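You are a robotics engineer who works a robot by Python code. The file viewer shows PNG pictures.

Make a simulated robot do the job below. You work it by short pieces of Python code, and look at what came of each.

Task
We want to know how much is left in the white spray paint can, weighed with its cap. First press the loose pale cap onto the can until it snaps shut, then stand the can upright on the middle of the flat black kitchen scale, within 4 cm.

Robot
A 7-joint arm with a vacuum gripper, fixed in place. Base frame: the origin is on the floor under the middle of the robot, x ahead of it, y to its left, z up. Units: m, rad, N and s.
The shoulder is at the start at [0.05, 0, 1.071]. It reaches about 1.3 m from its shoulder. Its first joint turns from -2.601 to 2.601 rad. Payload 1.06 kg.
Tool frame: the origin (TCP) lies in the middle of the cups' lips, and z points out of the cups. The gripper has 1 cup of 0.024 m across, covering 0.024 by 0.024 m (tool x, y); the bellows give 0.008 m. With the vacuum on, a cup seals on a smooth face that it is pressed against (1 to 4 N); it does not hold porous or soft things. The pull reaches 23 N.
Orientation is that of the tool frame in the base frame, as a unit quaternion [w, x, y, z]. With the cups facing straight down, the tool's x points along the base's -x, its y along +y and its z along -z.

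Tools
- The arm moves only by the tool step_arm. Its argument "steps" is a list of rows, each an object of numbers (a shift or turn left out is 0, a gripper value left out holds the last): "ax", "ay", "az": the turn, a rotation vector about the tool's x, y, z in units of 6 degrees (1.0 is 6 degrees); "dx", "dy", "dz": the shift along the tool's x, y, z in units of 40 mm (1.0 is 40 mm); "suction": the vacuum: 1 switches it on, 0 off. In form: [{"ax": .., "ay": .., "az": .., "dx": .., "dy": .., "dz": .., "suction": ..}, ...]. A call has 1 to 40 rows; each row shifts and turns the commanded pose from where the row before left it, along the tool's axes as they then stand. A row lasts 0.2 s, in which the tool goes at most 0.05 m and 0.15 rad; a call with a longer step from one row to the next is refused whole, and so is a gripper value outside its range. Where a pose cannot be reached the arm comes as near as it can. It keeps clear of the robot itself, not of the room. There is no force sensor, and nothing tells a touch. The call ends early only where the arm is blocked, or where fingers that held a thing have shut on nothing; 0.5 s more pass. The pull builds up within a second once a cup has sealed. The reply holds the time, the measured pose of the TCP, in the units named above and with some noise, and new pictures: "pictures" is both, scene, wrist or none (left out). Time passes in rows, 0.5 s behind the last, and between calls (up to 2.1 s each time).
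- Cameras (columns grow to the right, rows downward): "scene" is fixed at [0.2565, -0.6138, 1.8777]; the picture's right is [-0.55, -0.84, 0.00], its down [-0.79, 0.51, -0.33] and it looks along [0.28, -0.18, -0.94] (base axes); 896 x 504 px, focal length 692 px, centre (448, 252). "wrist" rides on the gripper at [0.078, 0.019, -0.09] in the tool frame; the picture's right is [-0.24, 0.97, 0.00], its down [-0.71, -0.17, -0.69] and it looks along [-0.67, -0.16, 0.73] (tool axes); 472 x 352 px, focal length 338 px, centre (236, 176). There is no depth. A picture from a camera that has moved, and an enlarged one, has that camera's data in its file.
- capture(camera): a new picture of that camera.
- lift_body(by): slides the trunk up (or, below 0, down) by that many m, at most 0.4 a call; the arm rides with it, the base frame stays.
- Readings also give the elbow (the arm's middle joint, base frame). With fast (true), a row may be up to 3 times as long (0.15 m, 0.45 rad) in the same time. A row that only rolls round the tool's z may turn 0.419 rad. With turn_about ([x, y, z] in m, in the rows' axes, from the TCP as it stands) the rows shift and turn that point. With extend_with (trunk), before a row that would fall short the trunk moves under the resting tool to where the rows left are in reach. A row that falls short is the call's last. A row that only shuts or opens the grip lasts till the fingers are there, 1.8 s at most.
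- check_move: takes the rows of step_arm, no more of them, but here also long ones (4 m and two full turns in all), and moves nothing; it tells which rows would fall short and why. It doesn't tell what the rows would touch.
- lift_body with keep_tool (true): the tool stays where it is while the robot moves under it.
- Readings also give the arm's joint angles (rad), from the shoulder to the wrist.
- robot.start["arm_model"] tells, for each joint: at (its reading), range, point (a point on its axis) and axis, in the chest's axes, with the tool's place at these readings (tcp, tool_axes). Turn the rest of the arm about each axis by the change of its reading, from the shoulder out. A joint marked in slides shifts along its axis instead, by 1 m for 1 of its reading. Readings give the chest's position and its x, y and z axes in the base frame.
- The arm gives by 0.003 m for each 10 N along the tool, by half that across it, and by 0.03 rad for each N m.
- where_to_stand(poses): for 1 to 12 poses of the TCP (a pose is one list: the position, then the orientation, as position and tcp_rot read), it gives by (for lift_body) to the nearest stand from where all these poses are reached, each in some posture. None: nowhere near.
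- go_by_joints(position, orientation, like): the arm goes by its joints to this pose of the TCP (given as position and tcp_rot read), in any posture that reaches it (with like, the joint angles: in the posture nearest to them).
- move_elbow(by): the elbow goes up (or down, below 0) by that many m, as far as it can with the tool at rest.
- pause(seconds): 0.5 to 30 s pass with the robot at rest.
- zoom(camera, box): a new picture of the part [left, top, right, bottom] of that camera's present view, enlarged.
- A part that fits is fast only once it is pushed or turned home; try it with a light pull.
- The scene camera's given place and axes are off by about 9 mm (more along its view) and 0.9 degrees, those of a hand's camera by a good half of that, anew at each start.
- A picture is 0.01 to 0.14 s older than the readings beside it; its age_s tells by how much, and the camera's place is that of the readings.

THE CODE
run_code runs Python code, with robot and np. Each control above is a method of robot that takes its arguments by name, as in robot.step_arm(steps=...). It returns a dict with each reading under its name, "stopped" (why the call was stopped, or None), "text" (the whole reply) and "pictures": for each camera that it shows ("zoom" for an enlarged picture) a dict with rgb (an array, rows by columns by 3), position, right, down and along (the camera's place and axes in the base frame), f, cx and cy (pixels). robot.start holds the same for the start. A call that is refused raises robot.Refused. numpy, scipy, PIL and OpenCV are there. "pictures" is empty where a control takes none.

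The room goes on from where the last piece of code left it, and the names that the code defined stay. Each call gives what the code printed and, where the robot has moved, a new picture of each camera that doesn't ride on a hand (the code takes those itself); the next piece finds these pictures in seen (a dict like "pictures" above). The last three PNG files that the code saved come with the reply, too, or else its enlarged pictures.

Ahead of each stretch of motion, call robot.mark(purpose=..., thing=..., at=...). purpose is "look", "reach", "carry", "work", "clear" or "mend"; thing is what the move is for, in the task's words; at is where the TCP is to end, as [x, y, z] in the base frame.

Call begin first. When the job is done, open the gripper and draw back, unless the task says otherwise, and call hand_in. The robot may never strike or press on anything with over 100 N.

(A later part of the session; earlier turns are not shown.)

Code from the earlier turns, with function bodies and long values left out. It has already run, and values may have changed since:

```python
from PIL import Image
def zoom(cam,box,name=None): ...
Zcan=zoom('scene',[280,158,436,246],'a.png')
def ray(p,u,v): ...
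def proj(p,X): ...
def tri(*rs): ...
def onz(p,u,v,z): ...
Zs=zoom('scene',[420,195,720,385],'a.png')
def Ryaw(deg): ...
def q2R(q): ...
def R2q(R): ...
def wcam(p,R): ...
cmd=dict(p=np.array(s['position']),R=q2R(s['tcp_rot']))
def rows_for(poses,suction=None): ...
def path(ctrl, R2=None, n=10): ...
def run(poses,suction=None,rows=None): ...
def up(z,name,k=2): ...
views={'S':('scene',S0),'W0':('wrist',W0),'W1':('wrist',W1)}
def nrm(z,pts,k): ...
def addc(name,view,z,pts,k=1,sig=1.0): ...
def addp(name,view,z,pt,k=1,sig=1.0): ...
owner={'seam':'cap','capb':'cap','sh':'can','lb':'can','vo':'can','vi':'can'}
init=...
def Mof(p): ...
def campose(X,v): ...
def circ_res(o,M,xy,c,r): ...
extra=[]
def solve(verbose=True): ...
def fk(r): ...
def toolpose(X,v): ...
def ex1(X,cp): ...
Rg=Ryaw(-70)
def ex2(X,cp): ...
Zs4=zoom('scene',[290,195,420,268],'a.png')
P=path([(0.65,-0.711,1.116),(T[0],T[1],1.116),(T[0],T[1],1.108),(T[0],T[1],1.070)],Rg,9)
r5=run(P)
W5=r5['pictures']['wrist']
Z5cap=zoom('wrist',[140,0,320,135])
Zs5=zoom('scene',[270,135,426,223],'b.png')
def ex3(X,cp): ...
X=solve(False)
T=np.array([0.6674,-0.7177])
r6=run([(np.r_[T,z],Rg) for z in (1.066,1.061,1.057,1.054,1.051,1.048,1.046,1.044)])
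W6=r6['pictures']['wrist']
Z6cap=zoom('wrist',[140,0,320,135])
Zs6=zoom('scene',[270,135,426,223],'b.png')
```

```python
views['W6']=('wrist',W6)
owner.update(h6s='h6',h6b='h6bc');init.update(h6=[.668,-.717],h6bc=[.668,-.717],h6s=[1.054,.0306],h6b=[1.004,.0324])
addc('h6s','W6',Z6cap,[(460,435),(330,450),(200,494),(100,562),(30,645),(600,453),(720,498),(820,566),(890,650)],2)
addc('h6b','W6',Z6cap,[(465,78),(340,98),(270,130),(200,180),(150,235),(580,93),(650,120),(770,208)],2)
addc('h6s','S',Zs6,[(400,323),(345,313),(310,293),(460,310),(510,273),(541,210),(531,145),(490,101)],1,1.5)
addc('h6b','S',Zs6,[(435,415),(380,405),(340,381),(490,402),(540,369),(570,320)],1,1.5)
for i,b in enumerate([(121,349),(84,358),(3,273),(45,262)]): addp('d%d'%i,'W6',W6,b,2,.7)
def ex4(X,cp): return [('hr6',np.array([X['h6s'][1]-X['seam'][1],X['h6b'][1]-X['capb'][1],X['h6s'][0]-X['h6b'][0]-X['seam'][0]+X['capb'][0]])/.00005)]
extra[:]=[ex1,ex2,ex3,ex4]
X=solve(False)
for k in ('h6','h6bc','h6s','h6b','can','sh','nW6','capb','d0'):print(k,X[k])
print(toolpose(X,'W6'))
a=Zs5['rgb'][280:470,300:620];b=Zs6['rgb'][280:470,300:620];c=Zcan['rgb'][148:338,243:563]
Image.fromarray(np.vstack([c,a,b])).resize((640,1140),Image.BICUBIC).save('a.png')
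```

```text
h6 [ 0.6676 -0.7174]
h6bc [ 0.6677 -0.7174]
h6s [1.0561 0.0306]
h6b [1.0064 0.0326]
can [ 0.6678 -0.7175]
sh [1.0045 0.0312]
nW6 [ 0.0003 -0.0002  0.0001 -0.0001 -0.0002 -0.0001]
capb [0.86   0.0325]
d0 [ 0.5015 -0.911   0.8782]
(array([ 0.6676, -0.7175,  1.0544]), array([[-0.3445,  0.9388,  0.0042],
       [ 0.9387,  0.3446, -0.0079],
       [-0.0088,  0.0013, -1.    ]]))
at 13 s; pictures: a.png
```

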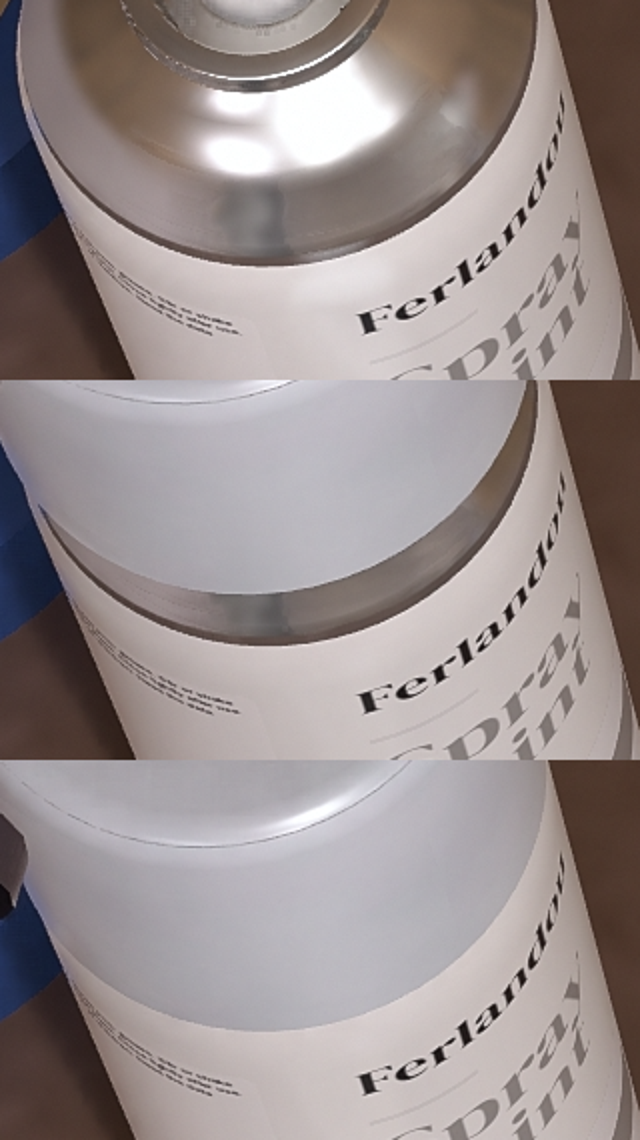

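```python
robot.mark(purpose='work',thing='pale cap onto the spray paint can',at=[0.6674,-0.7177,1.038])
r7=run([(np.r_[T,z],Rg) for z in (1.041,1.038)])
W7=r7['pictures']['wrist'];up(W7,'w.png')
Zs7=zoom('scene',[270,135,426,223],'b.png')
print(W7['position'],fk(r7))
Image.fromarray(np.vstack([Zs6['rgb'][280:470,300:620],Zs7['rgb'][280:470,300:620]])).resize((960,1140),Image.BICUBIC).save('a.png')
```

```text
time_s: 13.2
position: [0.6674, -0.7186, 1.0509]
tcp_rot: [0.002, 0.572, 0.82, -0.002]
joint angles: [0.859, 1.749, 0.248, 0.236, -0.003, -1.742, 0.361]
elbow: [0.6035, -0.643, 1.2223]
joints allow a turn about the tool's z of: [2.618, -3.316]
trunk travel left (down, up): [-0.566, 0.144]
chest position: [-0.0011, 0.0015, 1.0713]
chest axes: [[1.0, 0.0, 0.0012], [0.0, 1.0, -0.0013], [-0.0012, 0.0013, 1.0]]
stopped None cmd [ 0.6674 -0.7177  1.038 ]
b.png {'f': 3965.4, 'cx': 1020.7, 'cy': 670.1} (504, 896, 3)
[ 0.6591 -0.638   1.14  ] [ 0.6691 -0.7182  1.0493]
at 13 s; pictures: scene, w.png, b.png, a.png
```

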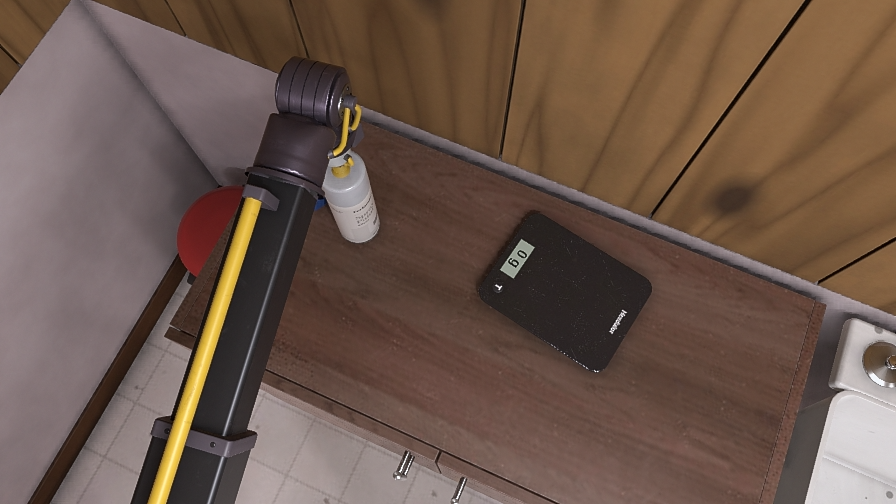

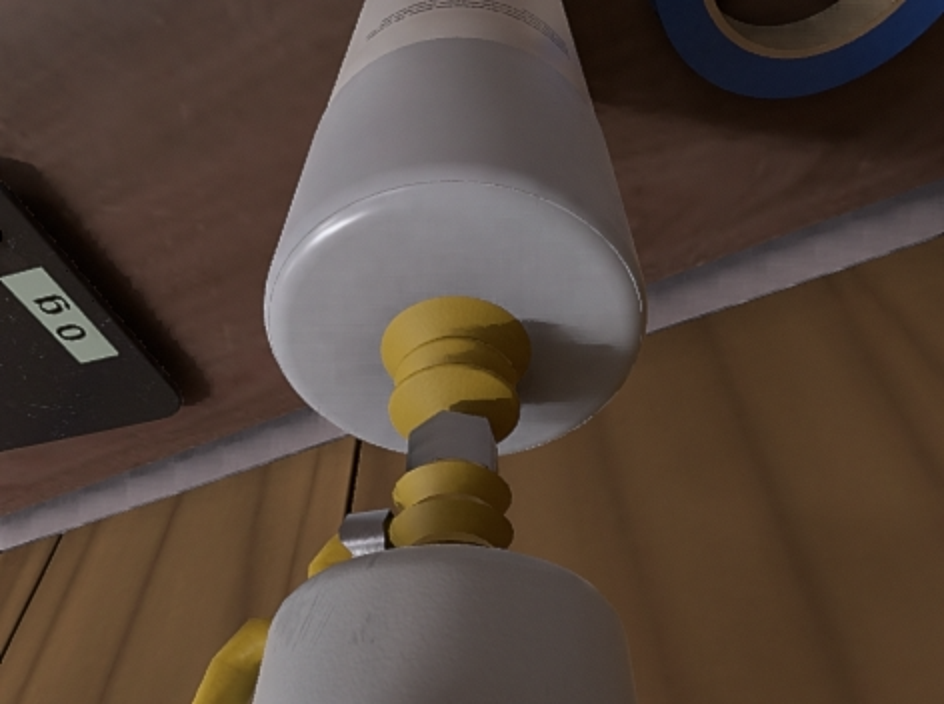

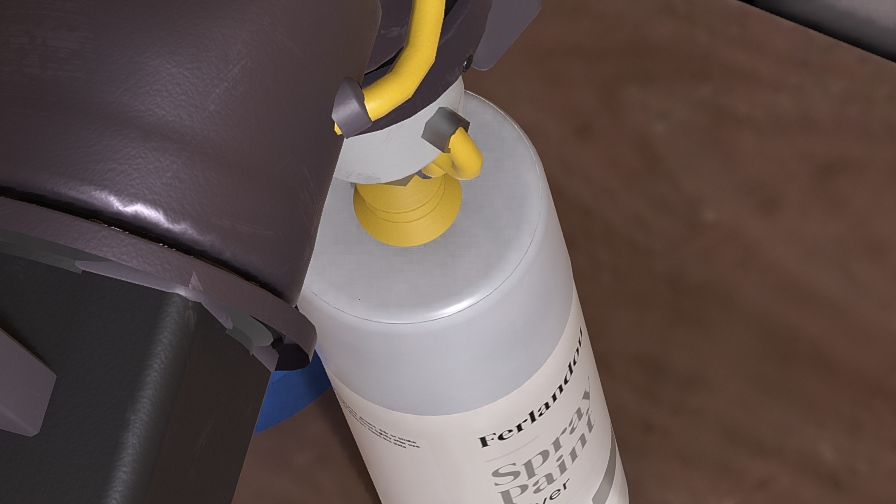

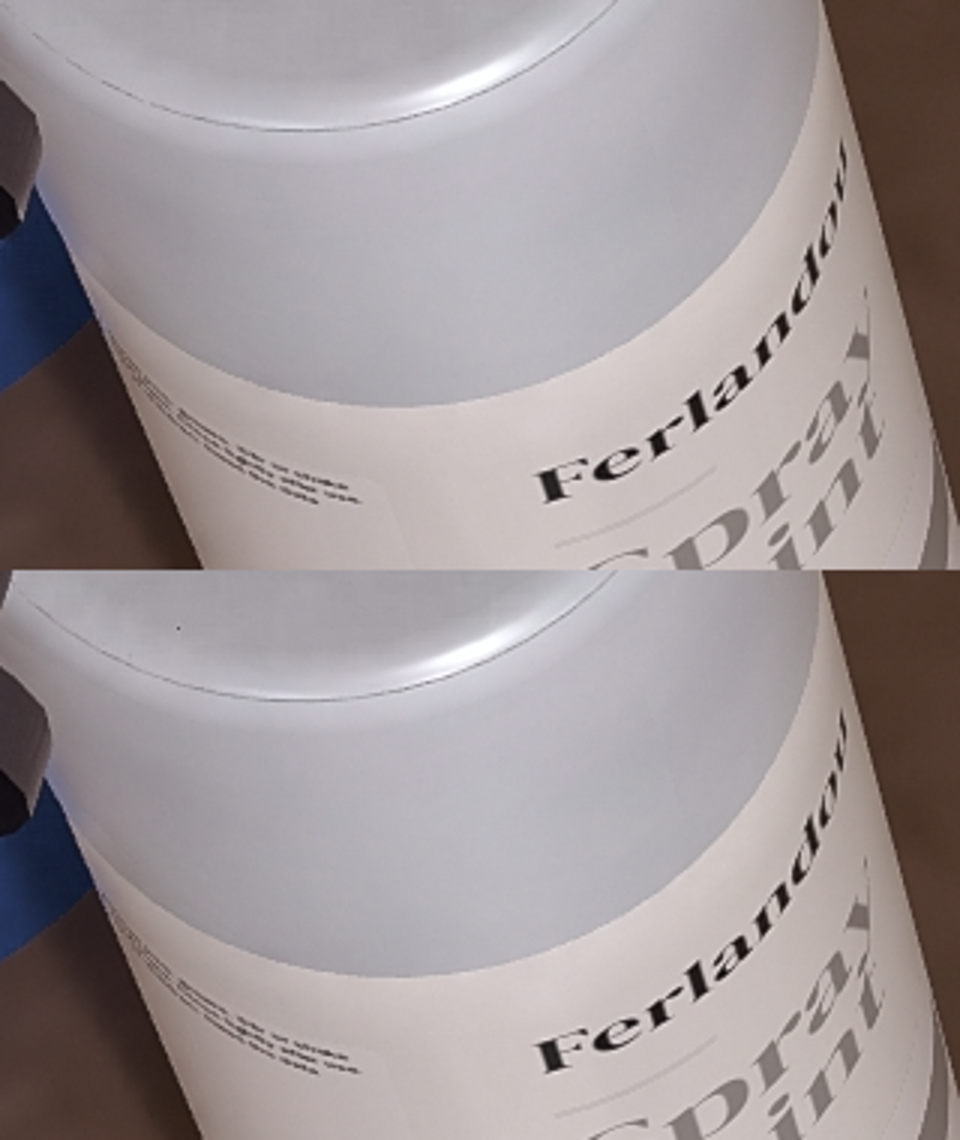

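```python
robot.mark(purpose='work',thing='pale cap on the spray paint can (light pull)',at=[0.6674,-0.7177,1.067])
r8=run([(np.r_[T,z],Rg) for z in (1.044,1.051,1.056,1.061,1.067)])
W8=r8['pictures']['wrist'];up(W8,'w.png')
Zs8=zoom('scene',[280,158,436,246],'b.png')
print(W8['position'],fk(r8))
Image.fromarray(np.hstack([Zcan['rgb'][:,220:620],Zs8['rgb'][:,220:620]])).save('a.png')
```

```text
time_s: 14.7
position: [0.6669, -0.7171, 1.0677]
tcp_rot: [0.001, 0.573, 0.82, -0.004]
joint angles: [0.859, 1.77, 0.248, 0.236, -0.005, -1.766, 0.36]
elbow: [0.6039, -0.6427, 1.2396]
joints allow a turn about the tool's z of: [2.618, -3.316]
trunk travel left (down, up): [-0.566, 0.144]
chest position: [-0.0002, -0.0001, 1.071]
chest axes: [[1.0, 0.0, -0.0002], [0.0, 1.0, 0.0002], [0.0002, -0.0002, 1.0]]
stopped None cmd [ 0.6674 -0.7177  1.067 ]
b.png {'f': 3965.4, 'cx': 963.5, 'cy': 538.4} (504, 896, 3)
[ 0.6587 -0.638   1.158 ] [ 0.6669 -0.7167  1.0689]
at 15 s; pictures: scene, w.png, b.png, a.png
```

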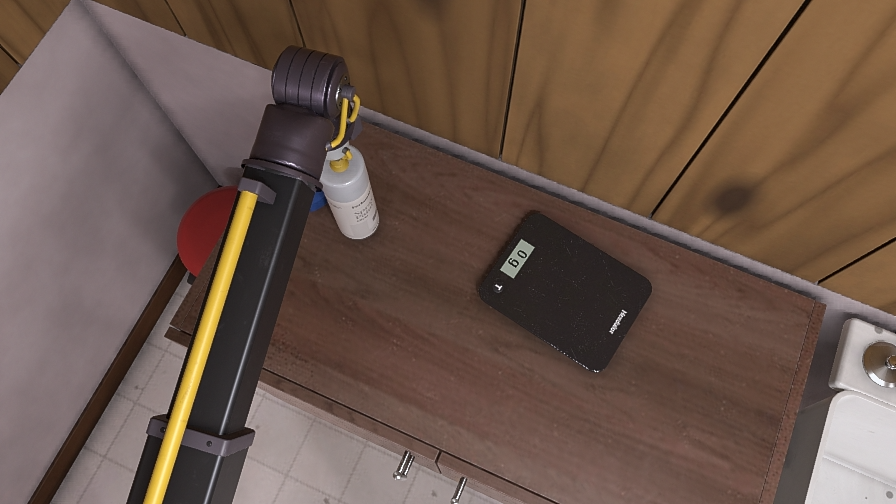

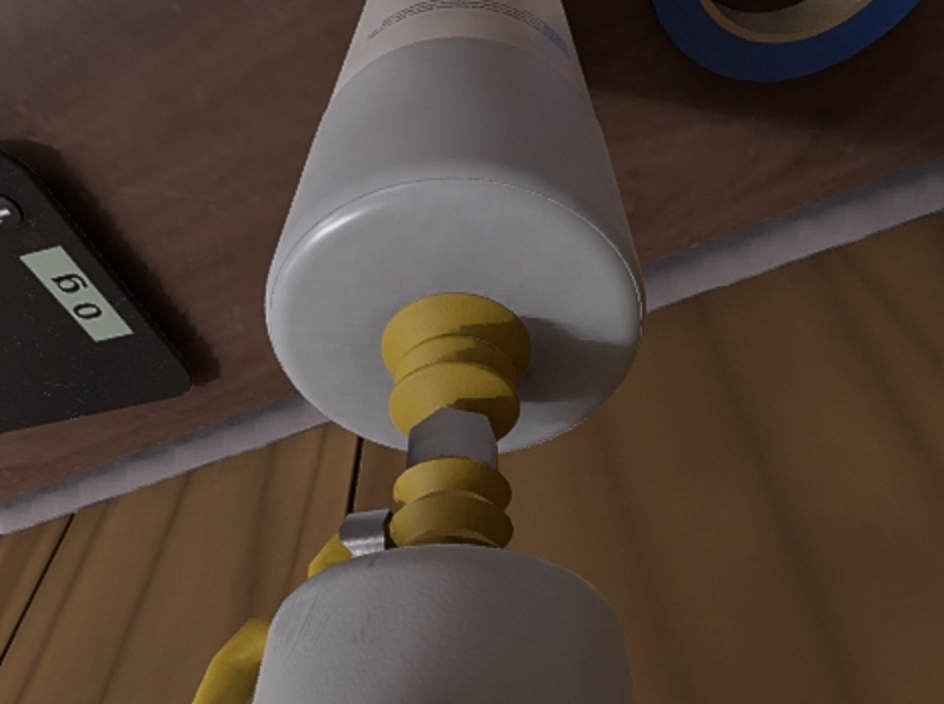

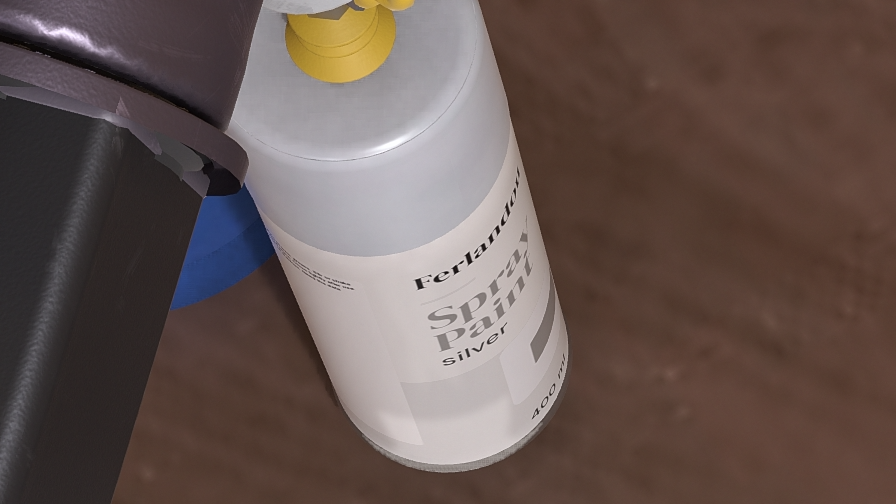

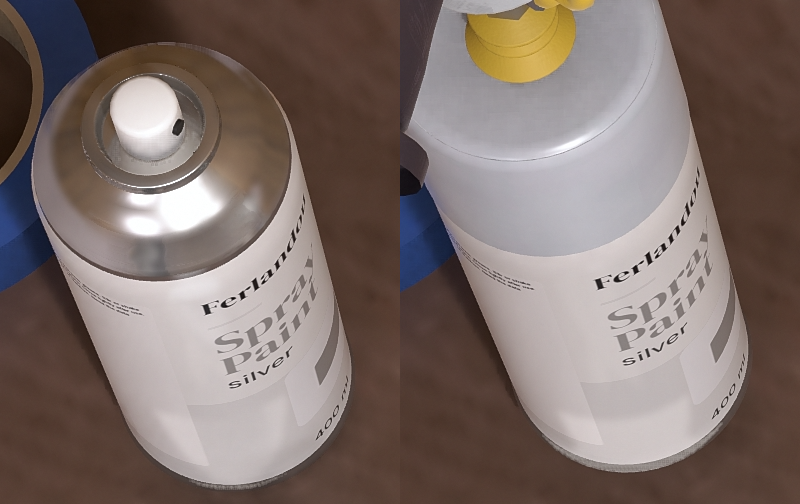

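```python
def cal(z):
    o,M=campose(X,'S');d=dict(z);d.update(position=o,right=M[:,0],down=M[:,1],along=M[:,2]);return d
ed=[((372,49),(655,222)),((662,260),(541,458)),((503,466),(216,279)),((209,240),(333,56))]
Ls=[np.cross([*a,1.],[*b,1.]) for a,b in ed]
cn=[np.cross(Ls[i],Ls[(i+1)%4]) for i in range(4)]
cs=np.array([onz(cal(Zs),c[0]/c[2],c[1]/c[2],0.878) for c in cn]);C=cs.mean(0);print(cs,C)
o,d=ray(cal(Zs8),401,382);g=X['g1'];t=((g-o)[:2]@d[:2])/(d[:2]@d[:2]);lift=(o+d*t)[2]-g[2];print('lift',lift)
assert np.linalg.norm(C[:2]-[.403,-.92])<.01 and 0.012<lift<0.021
zset=1.0675
P=path([(T[0]-.005,T[1]-.004,1.15),(C[0]+.03,C[1]+.02,1.14),(C[0],C[1],1.14),(C[0],C[1],1.084)],Rg,16)+[(np.r_[C[:2],z],Rg) for z in (1.078,1.073,1.070,zset)]
print(np.array([p for p,_ in P]))
robot.mark(purpose='carry',thing='spray paint can',at=[float(C[0]),float(C[1]),zset])
r9=run(P)
W9=r9['pictures']['wrist'];up(W9,'w.png')
Zs9=zoom('scene',[420,175,720,385],'a.png')
```

```text
[[ 0.3314 -1.0383  0.878 ]
 [ 0.2681 -0.8823  0.878 ]
 [ 0.4692 -0.8001  0.878 ]
 [ 0.5348 -0.955   0.878 ]] [ 0.4009 -0.9189  0.878 ]
lift 0.01489666184281968
[[ 0.6655 -0.7192  1.0769]
 [ 0.6584 -0.7246  1.0896]
 [ 0.6454 -0.7346  1.1016]
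 [ 0.6277 -0.7481  1.1115]
 [ 0.6068 -0.7641  1.1194]
 [ 0.5836 -0.7818  1.1255]
 [ 0.5588 -0.8006  1.1299]
 [ 0.5333 -0.8199  1.1328]
 [ 0.5077 -0.8393  1.1343]
 [ 0.4826 -0.8582  1.1342]
 [ 0.4588 -0.8761  1.1325]
 [ 0.437  -0.8924  1.1286]
 [ 0.4184 -0.9062  1.1213]
 [ 0.4057 -0.9155  1.1088]
 [ 0.4014 -0.9186  1.0942]
 [ 0.4009 -0.9189  1.084 ]
 [ 0.4009 -0.9189  1.078 ]
 [ 0.4009 -0.9189  1.073 ]
 [ 0.4009 -0.9189  1.07  ]
 [ 0.4009 -0.9189  1.0675]]
time_s: 18.8
position: [0.3996, -0.9188, 1.0749]
tcp_rot: [0.002, 0.573, 0.82, -0.004]
joint angles: [1.206, 1.768, 0.267, 0.255, -0.003, -1.761, 0.014]
elbow: [0.3665, -0.8269, 1.247]
joints allow a turn about the tool's z of: [2.967, -2.967]
trunk travel left (down, up): [-0.566, 0.144]
chest position: [-0.0005, 0.0004, 1.0712]
chest axes: [[1.0, -0.0001, 0.0001], [0.0001, 1.0, -0.0003], [-0.0001, 0.0003, 1.0]]
stopped None cmd [ 0.4009 -0.9189  1.0675]
a.png {'f': 1661.7, 'cx': 155.2, 'cy': 184.8} (504, 896, 3)
at 19 s; pictures: scene, w.png, a.png
```

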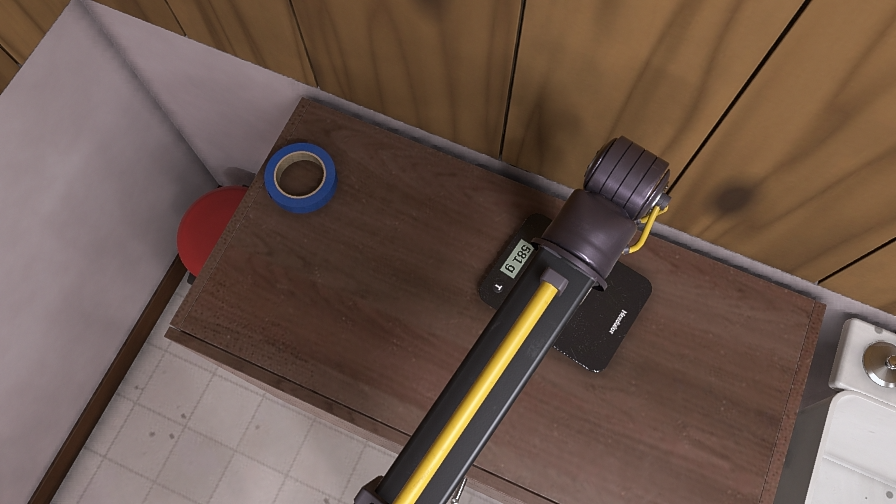

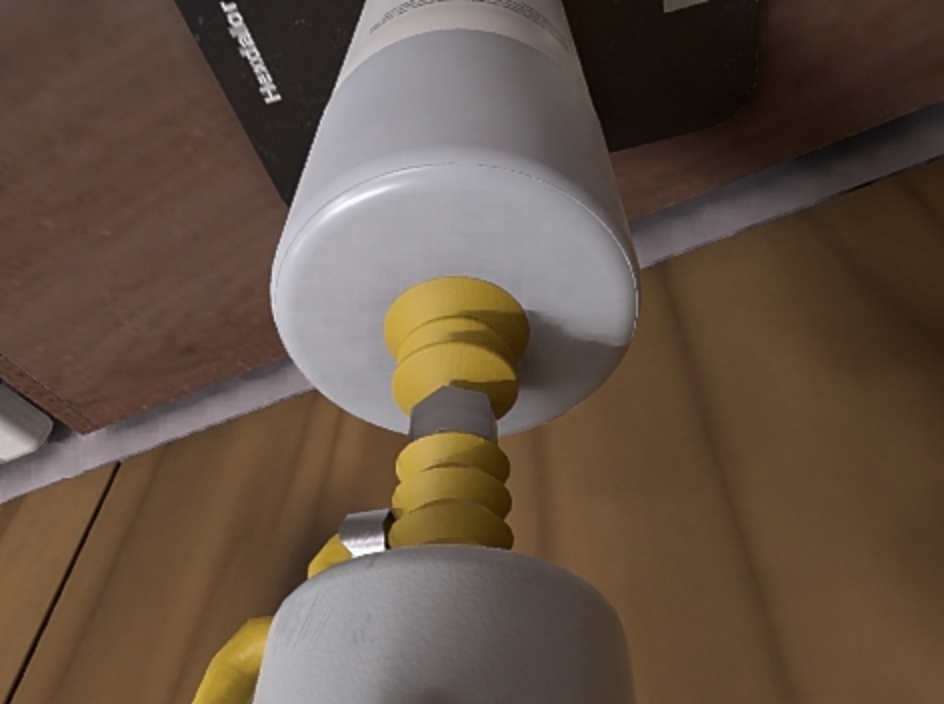

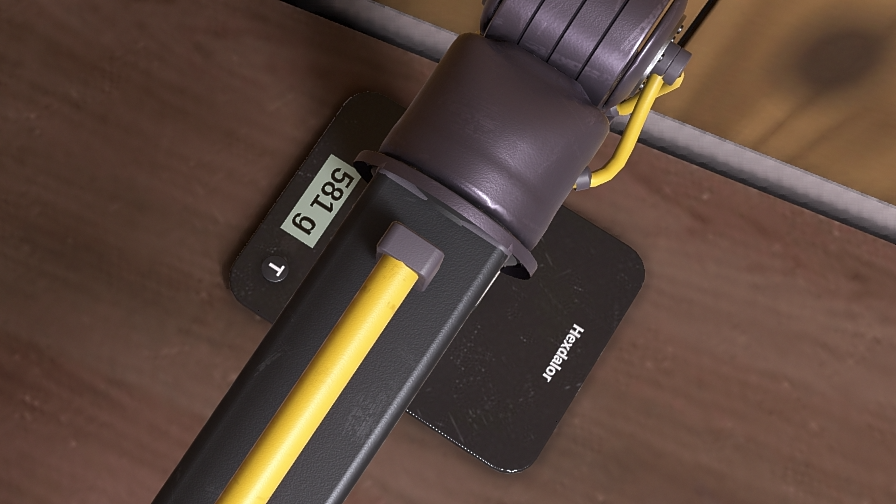

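```python
robot.mark(purpose='clear',thing='spray paint can',at=[0.23,-0.85,1.19])
p0=cmd['p'].copy()
P=[(p0,Rg),(p0,Rg),(p0+[0,0,.002],Rg),(p0+[0,0,.006],Rg),(p0+[0,0,.014],Rg)]
cmd['p']=P[-1][0]
P+=path([(C[0],C[1],1.18),(C[0]-.02,C[1]+.008,1.19),(0.23,-0.85,1.19)],Rg,9)
cmd['p']=p0
r10=run(P,suction=0)
W10=r10['pictures']['wrist'];up(W10,'w.png')
Zs10=zoom('scene',[420,175,720,385],'a.png')
```

```text
time_s: 22.6
position: [0.2321, -0.8495, 1.192]
tcp_rot: [0.002, 0.573, 0.82, -0.003]
joint angles: [1.361, 1.918, 0.227, 0.216, -0.002, -1.911, -0.141]
elbow: [0.2106, -0.756, 1.3501]
joints allow a turn about the tool's z of: [3.142, -2.793]
trunk travel left (down, up): [-0.566, 0.144]
chest position: [-0.0003, -0.0001, 1.0711]
chest axes: [[1.0, 0.0, 0.0], [0.0, 1.0, 0.0002], [0.0, -0.0002, 1.0]]
stopped None cmd [ 0.23 -0.85  1.19]
a.png {'f': 1661.7, 'cx': 155.2, 'cy': 184.8} (504, 896, 3)
at 23 s; pictures: scene, w.png, a.png
```

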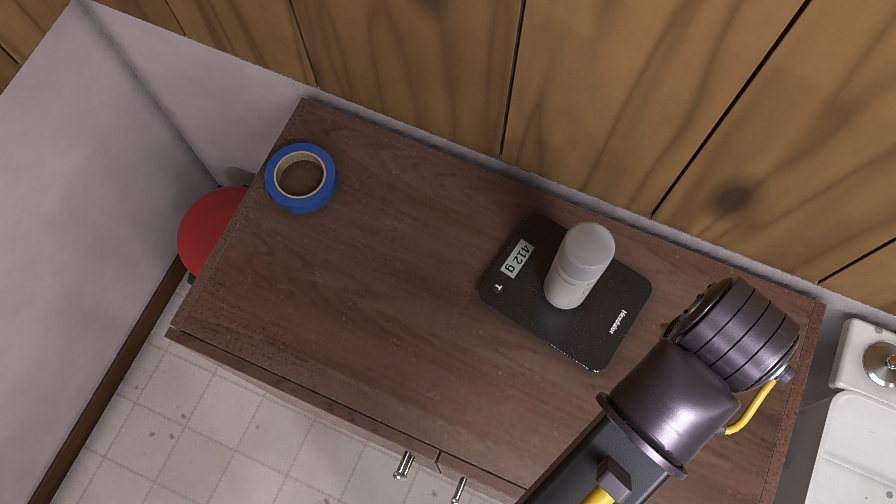

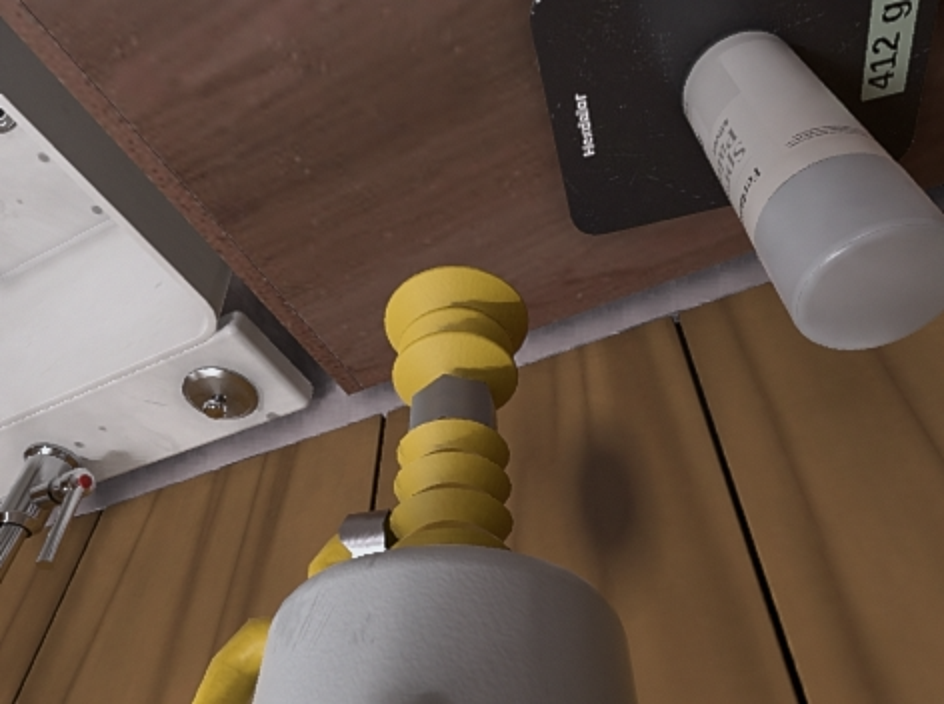

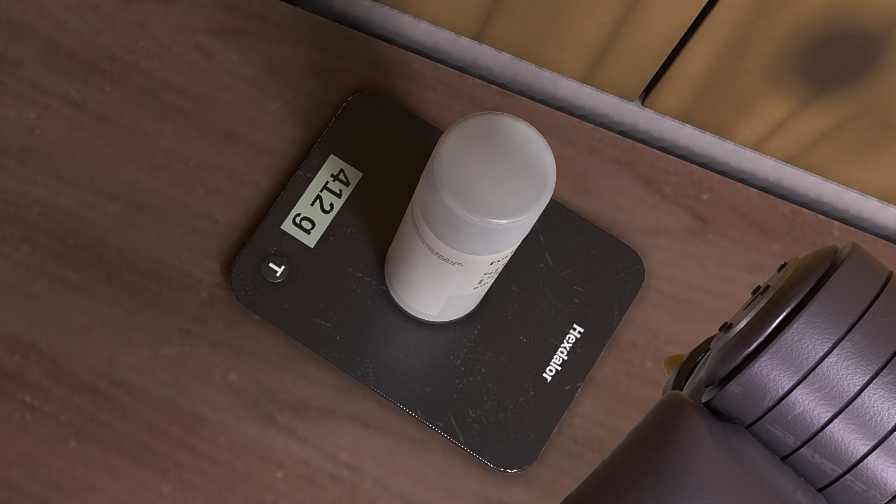

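```python
top=onz(cal(Zs10),495,167,1.0561+0.018);bot=onz(cal(Zs10),437,274,0.878)
print(top,bot,np.linalg.norm(top[:2]-C[:2]),np.linalg.norm(bot[:2]-C[:2]))
print('scale logo now',onz(cal(Zs10),563,354,0.878),'before',X['logo'])
```

```text
[ 0.4015 -0.919   1.0741] [ 0.4001 -0.9193  0.878 ] 0.0006756670108997595 0.0008491918852233836
scale logo now [ 0.3163 -0.9533  0.878 ] before [ 0.3161 -0.9539  0.8782]
at 23 s; pictures: none, as the robot has not moved
```

Request:
hand_in()

```text
Handed in.
```

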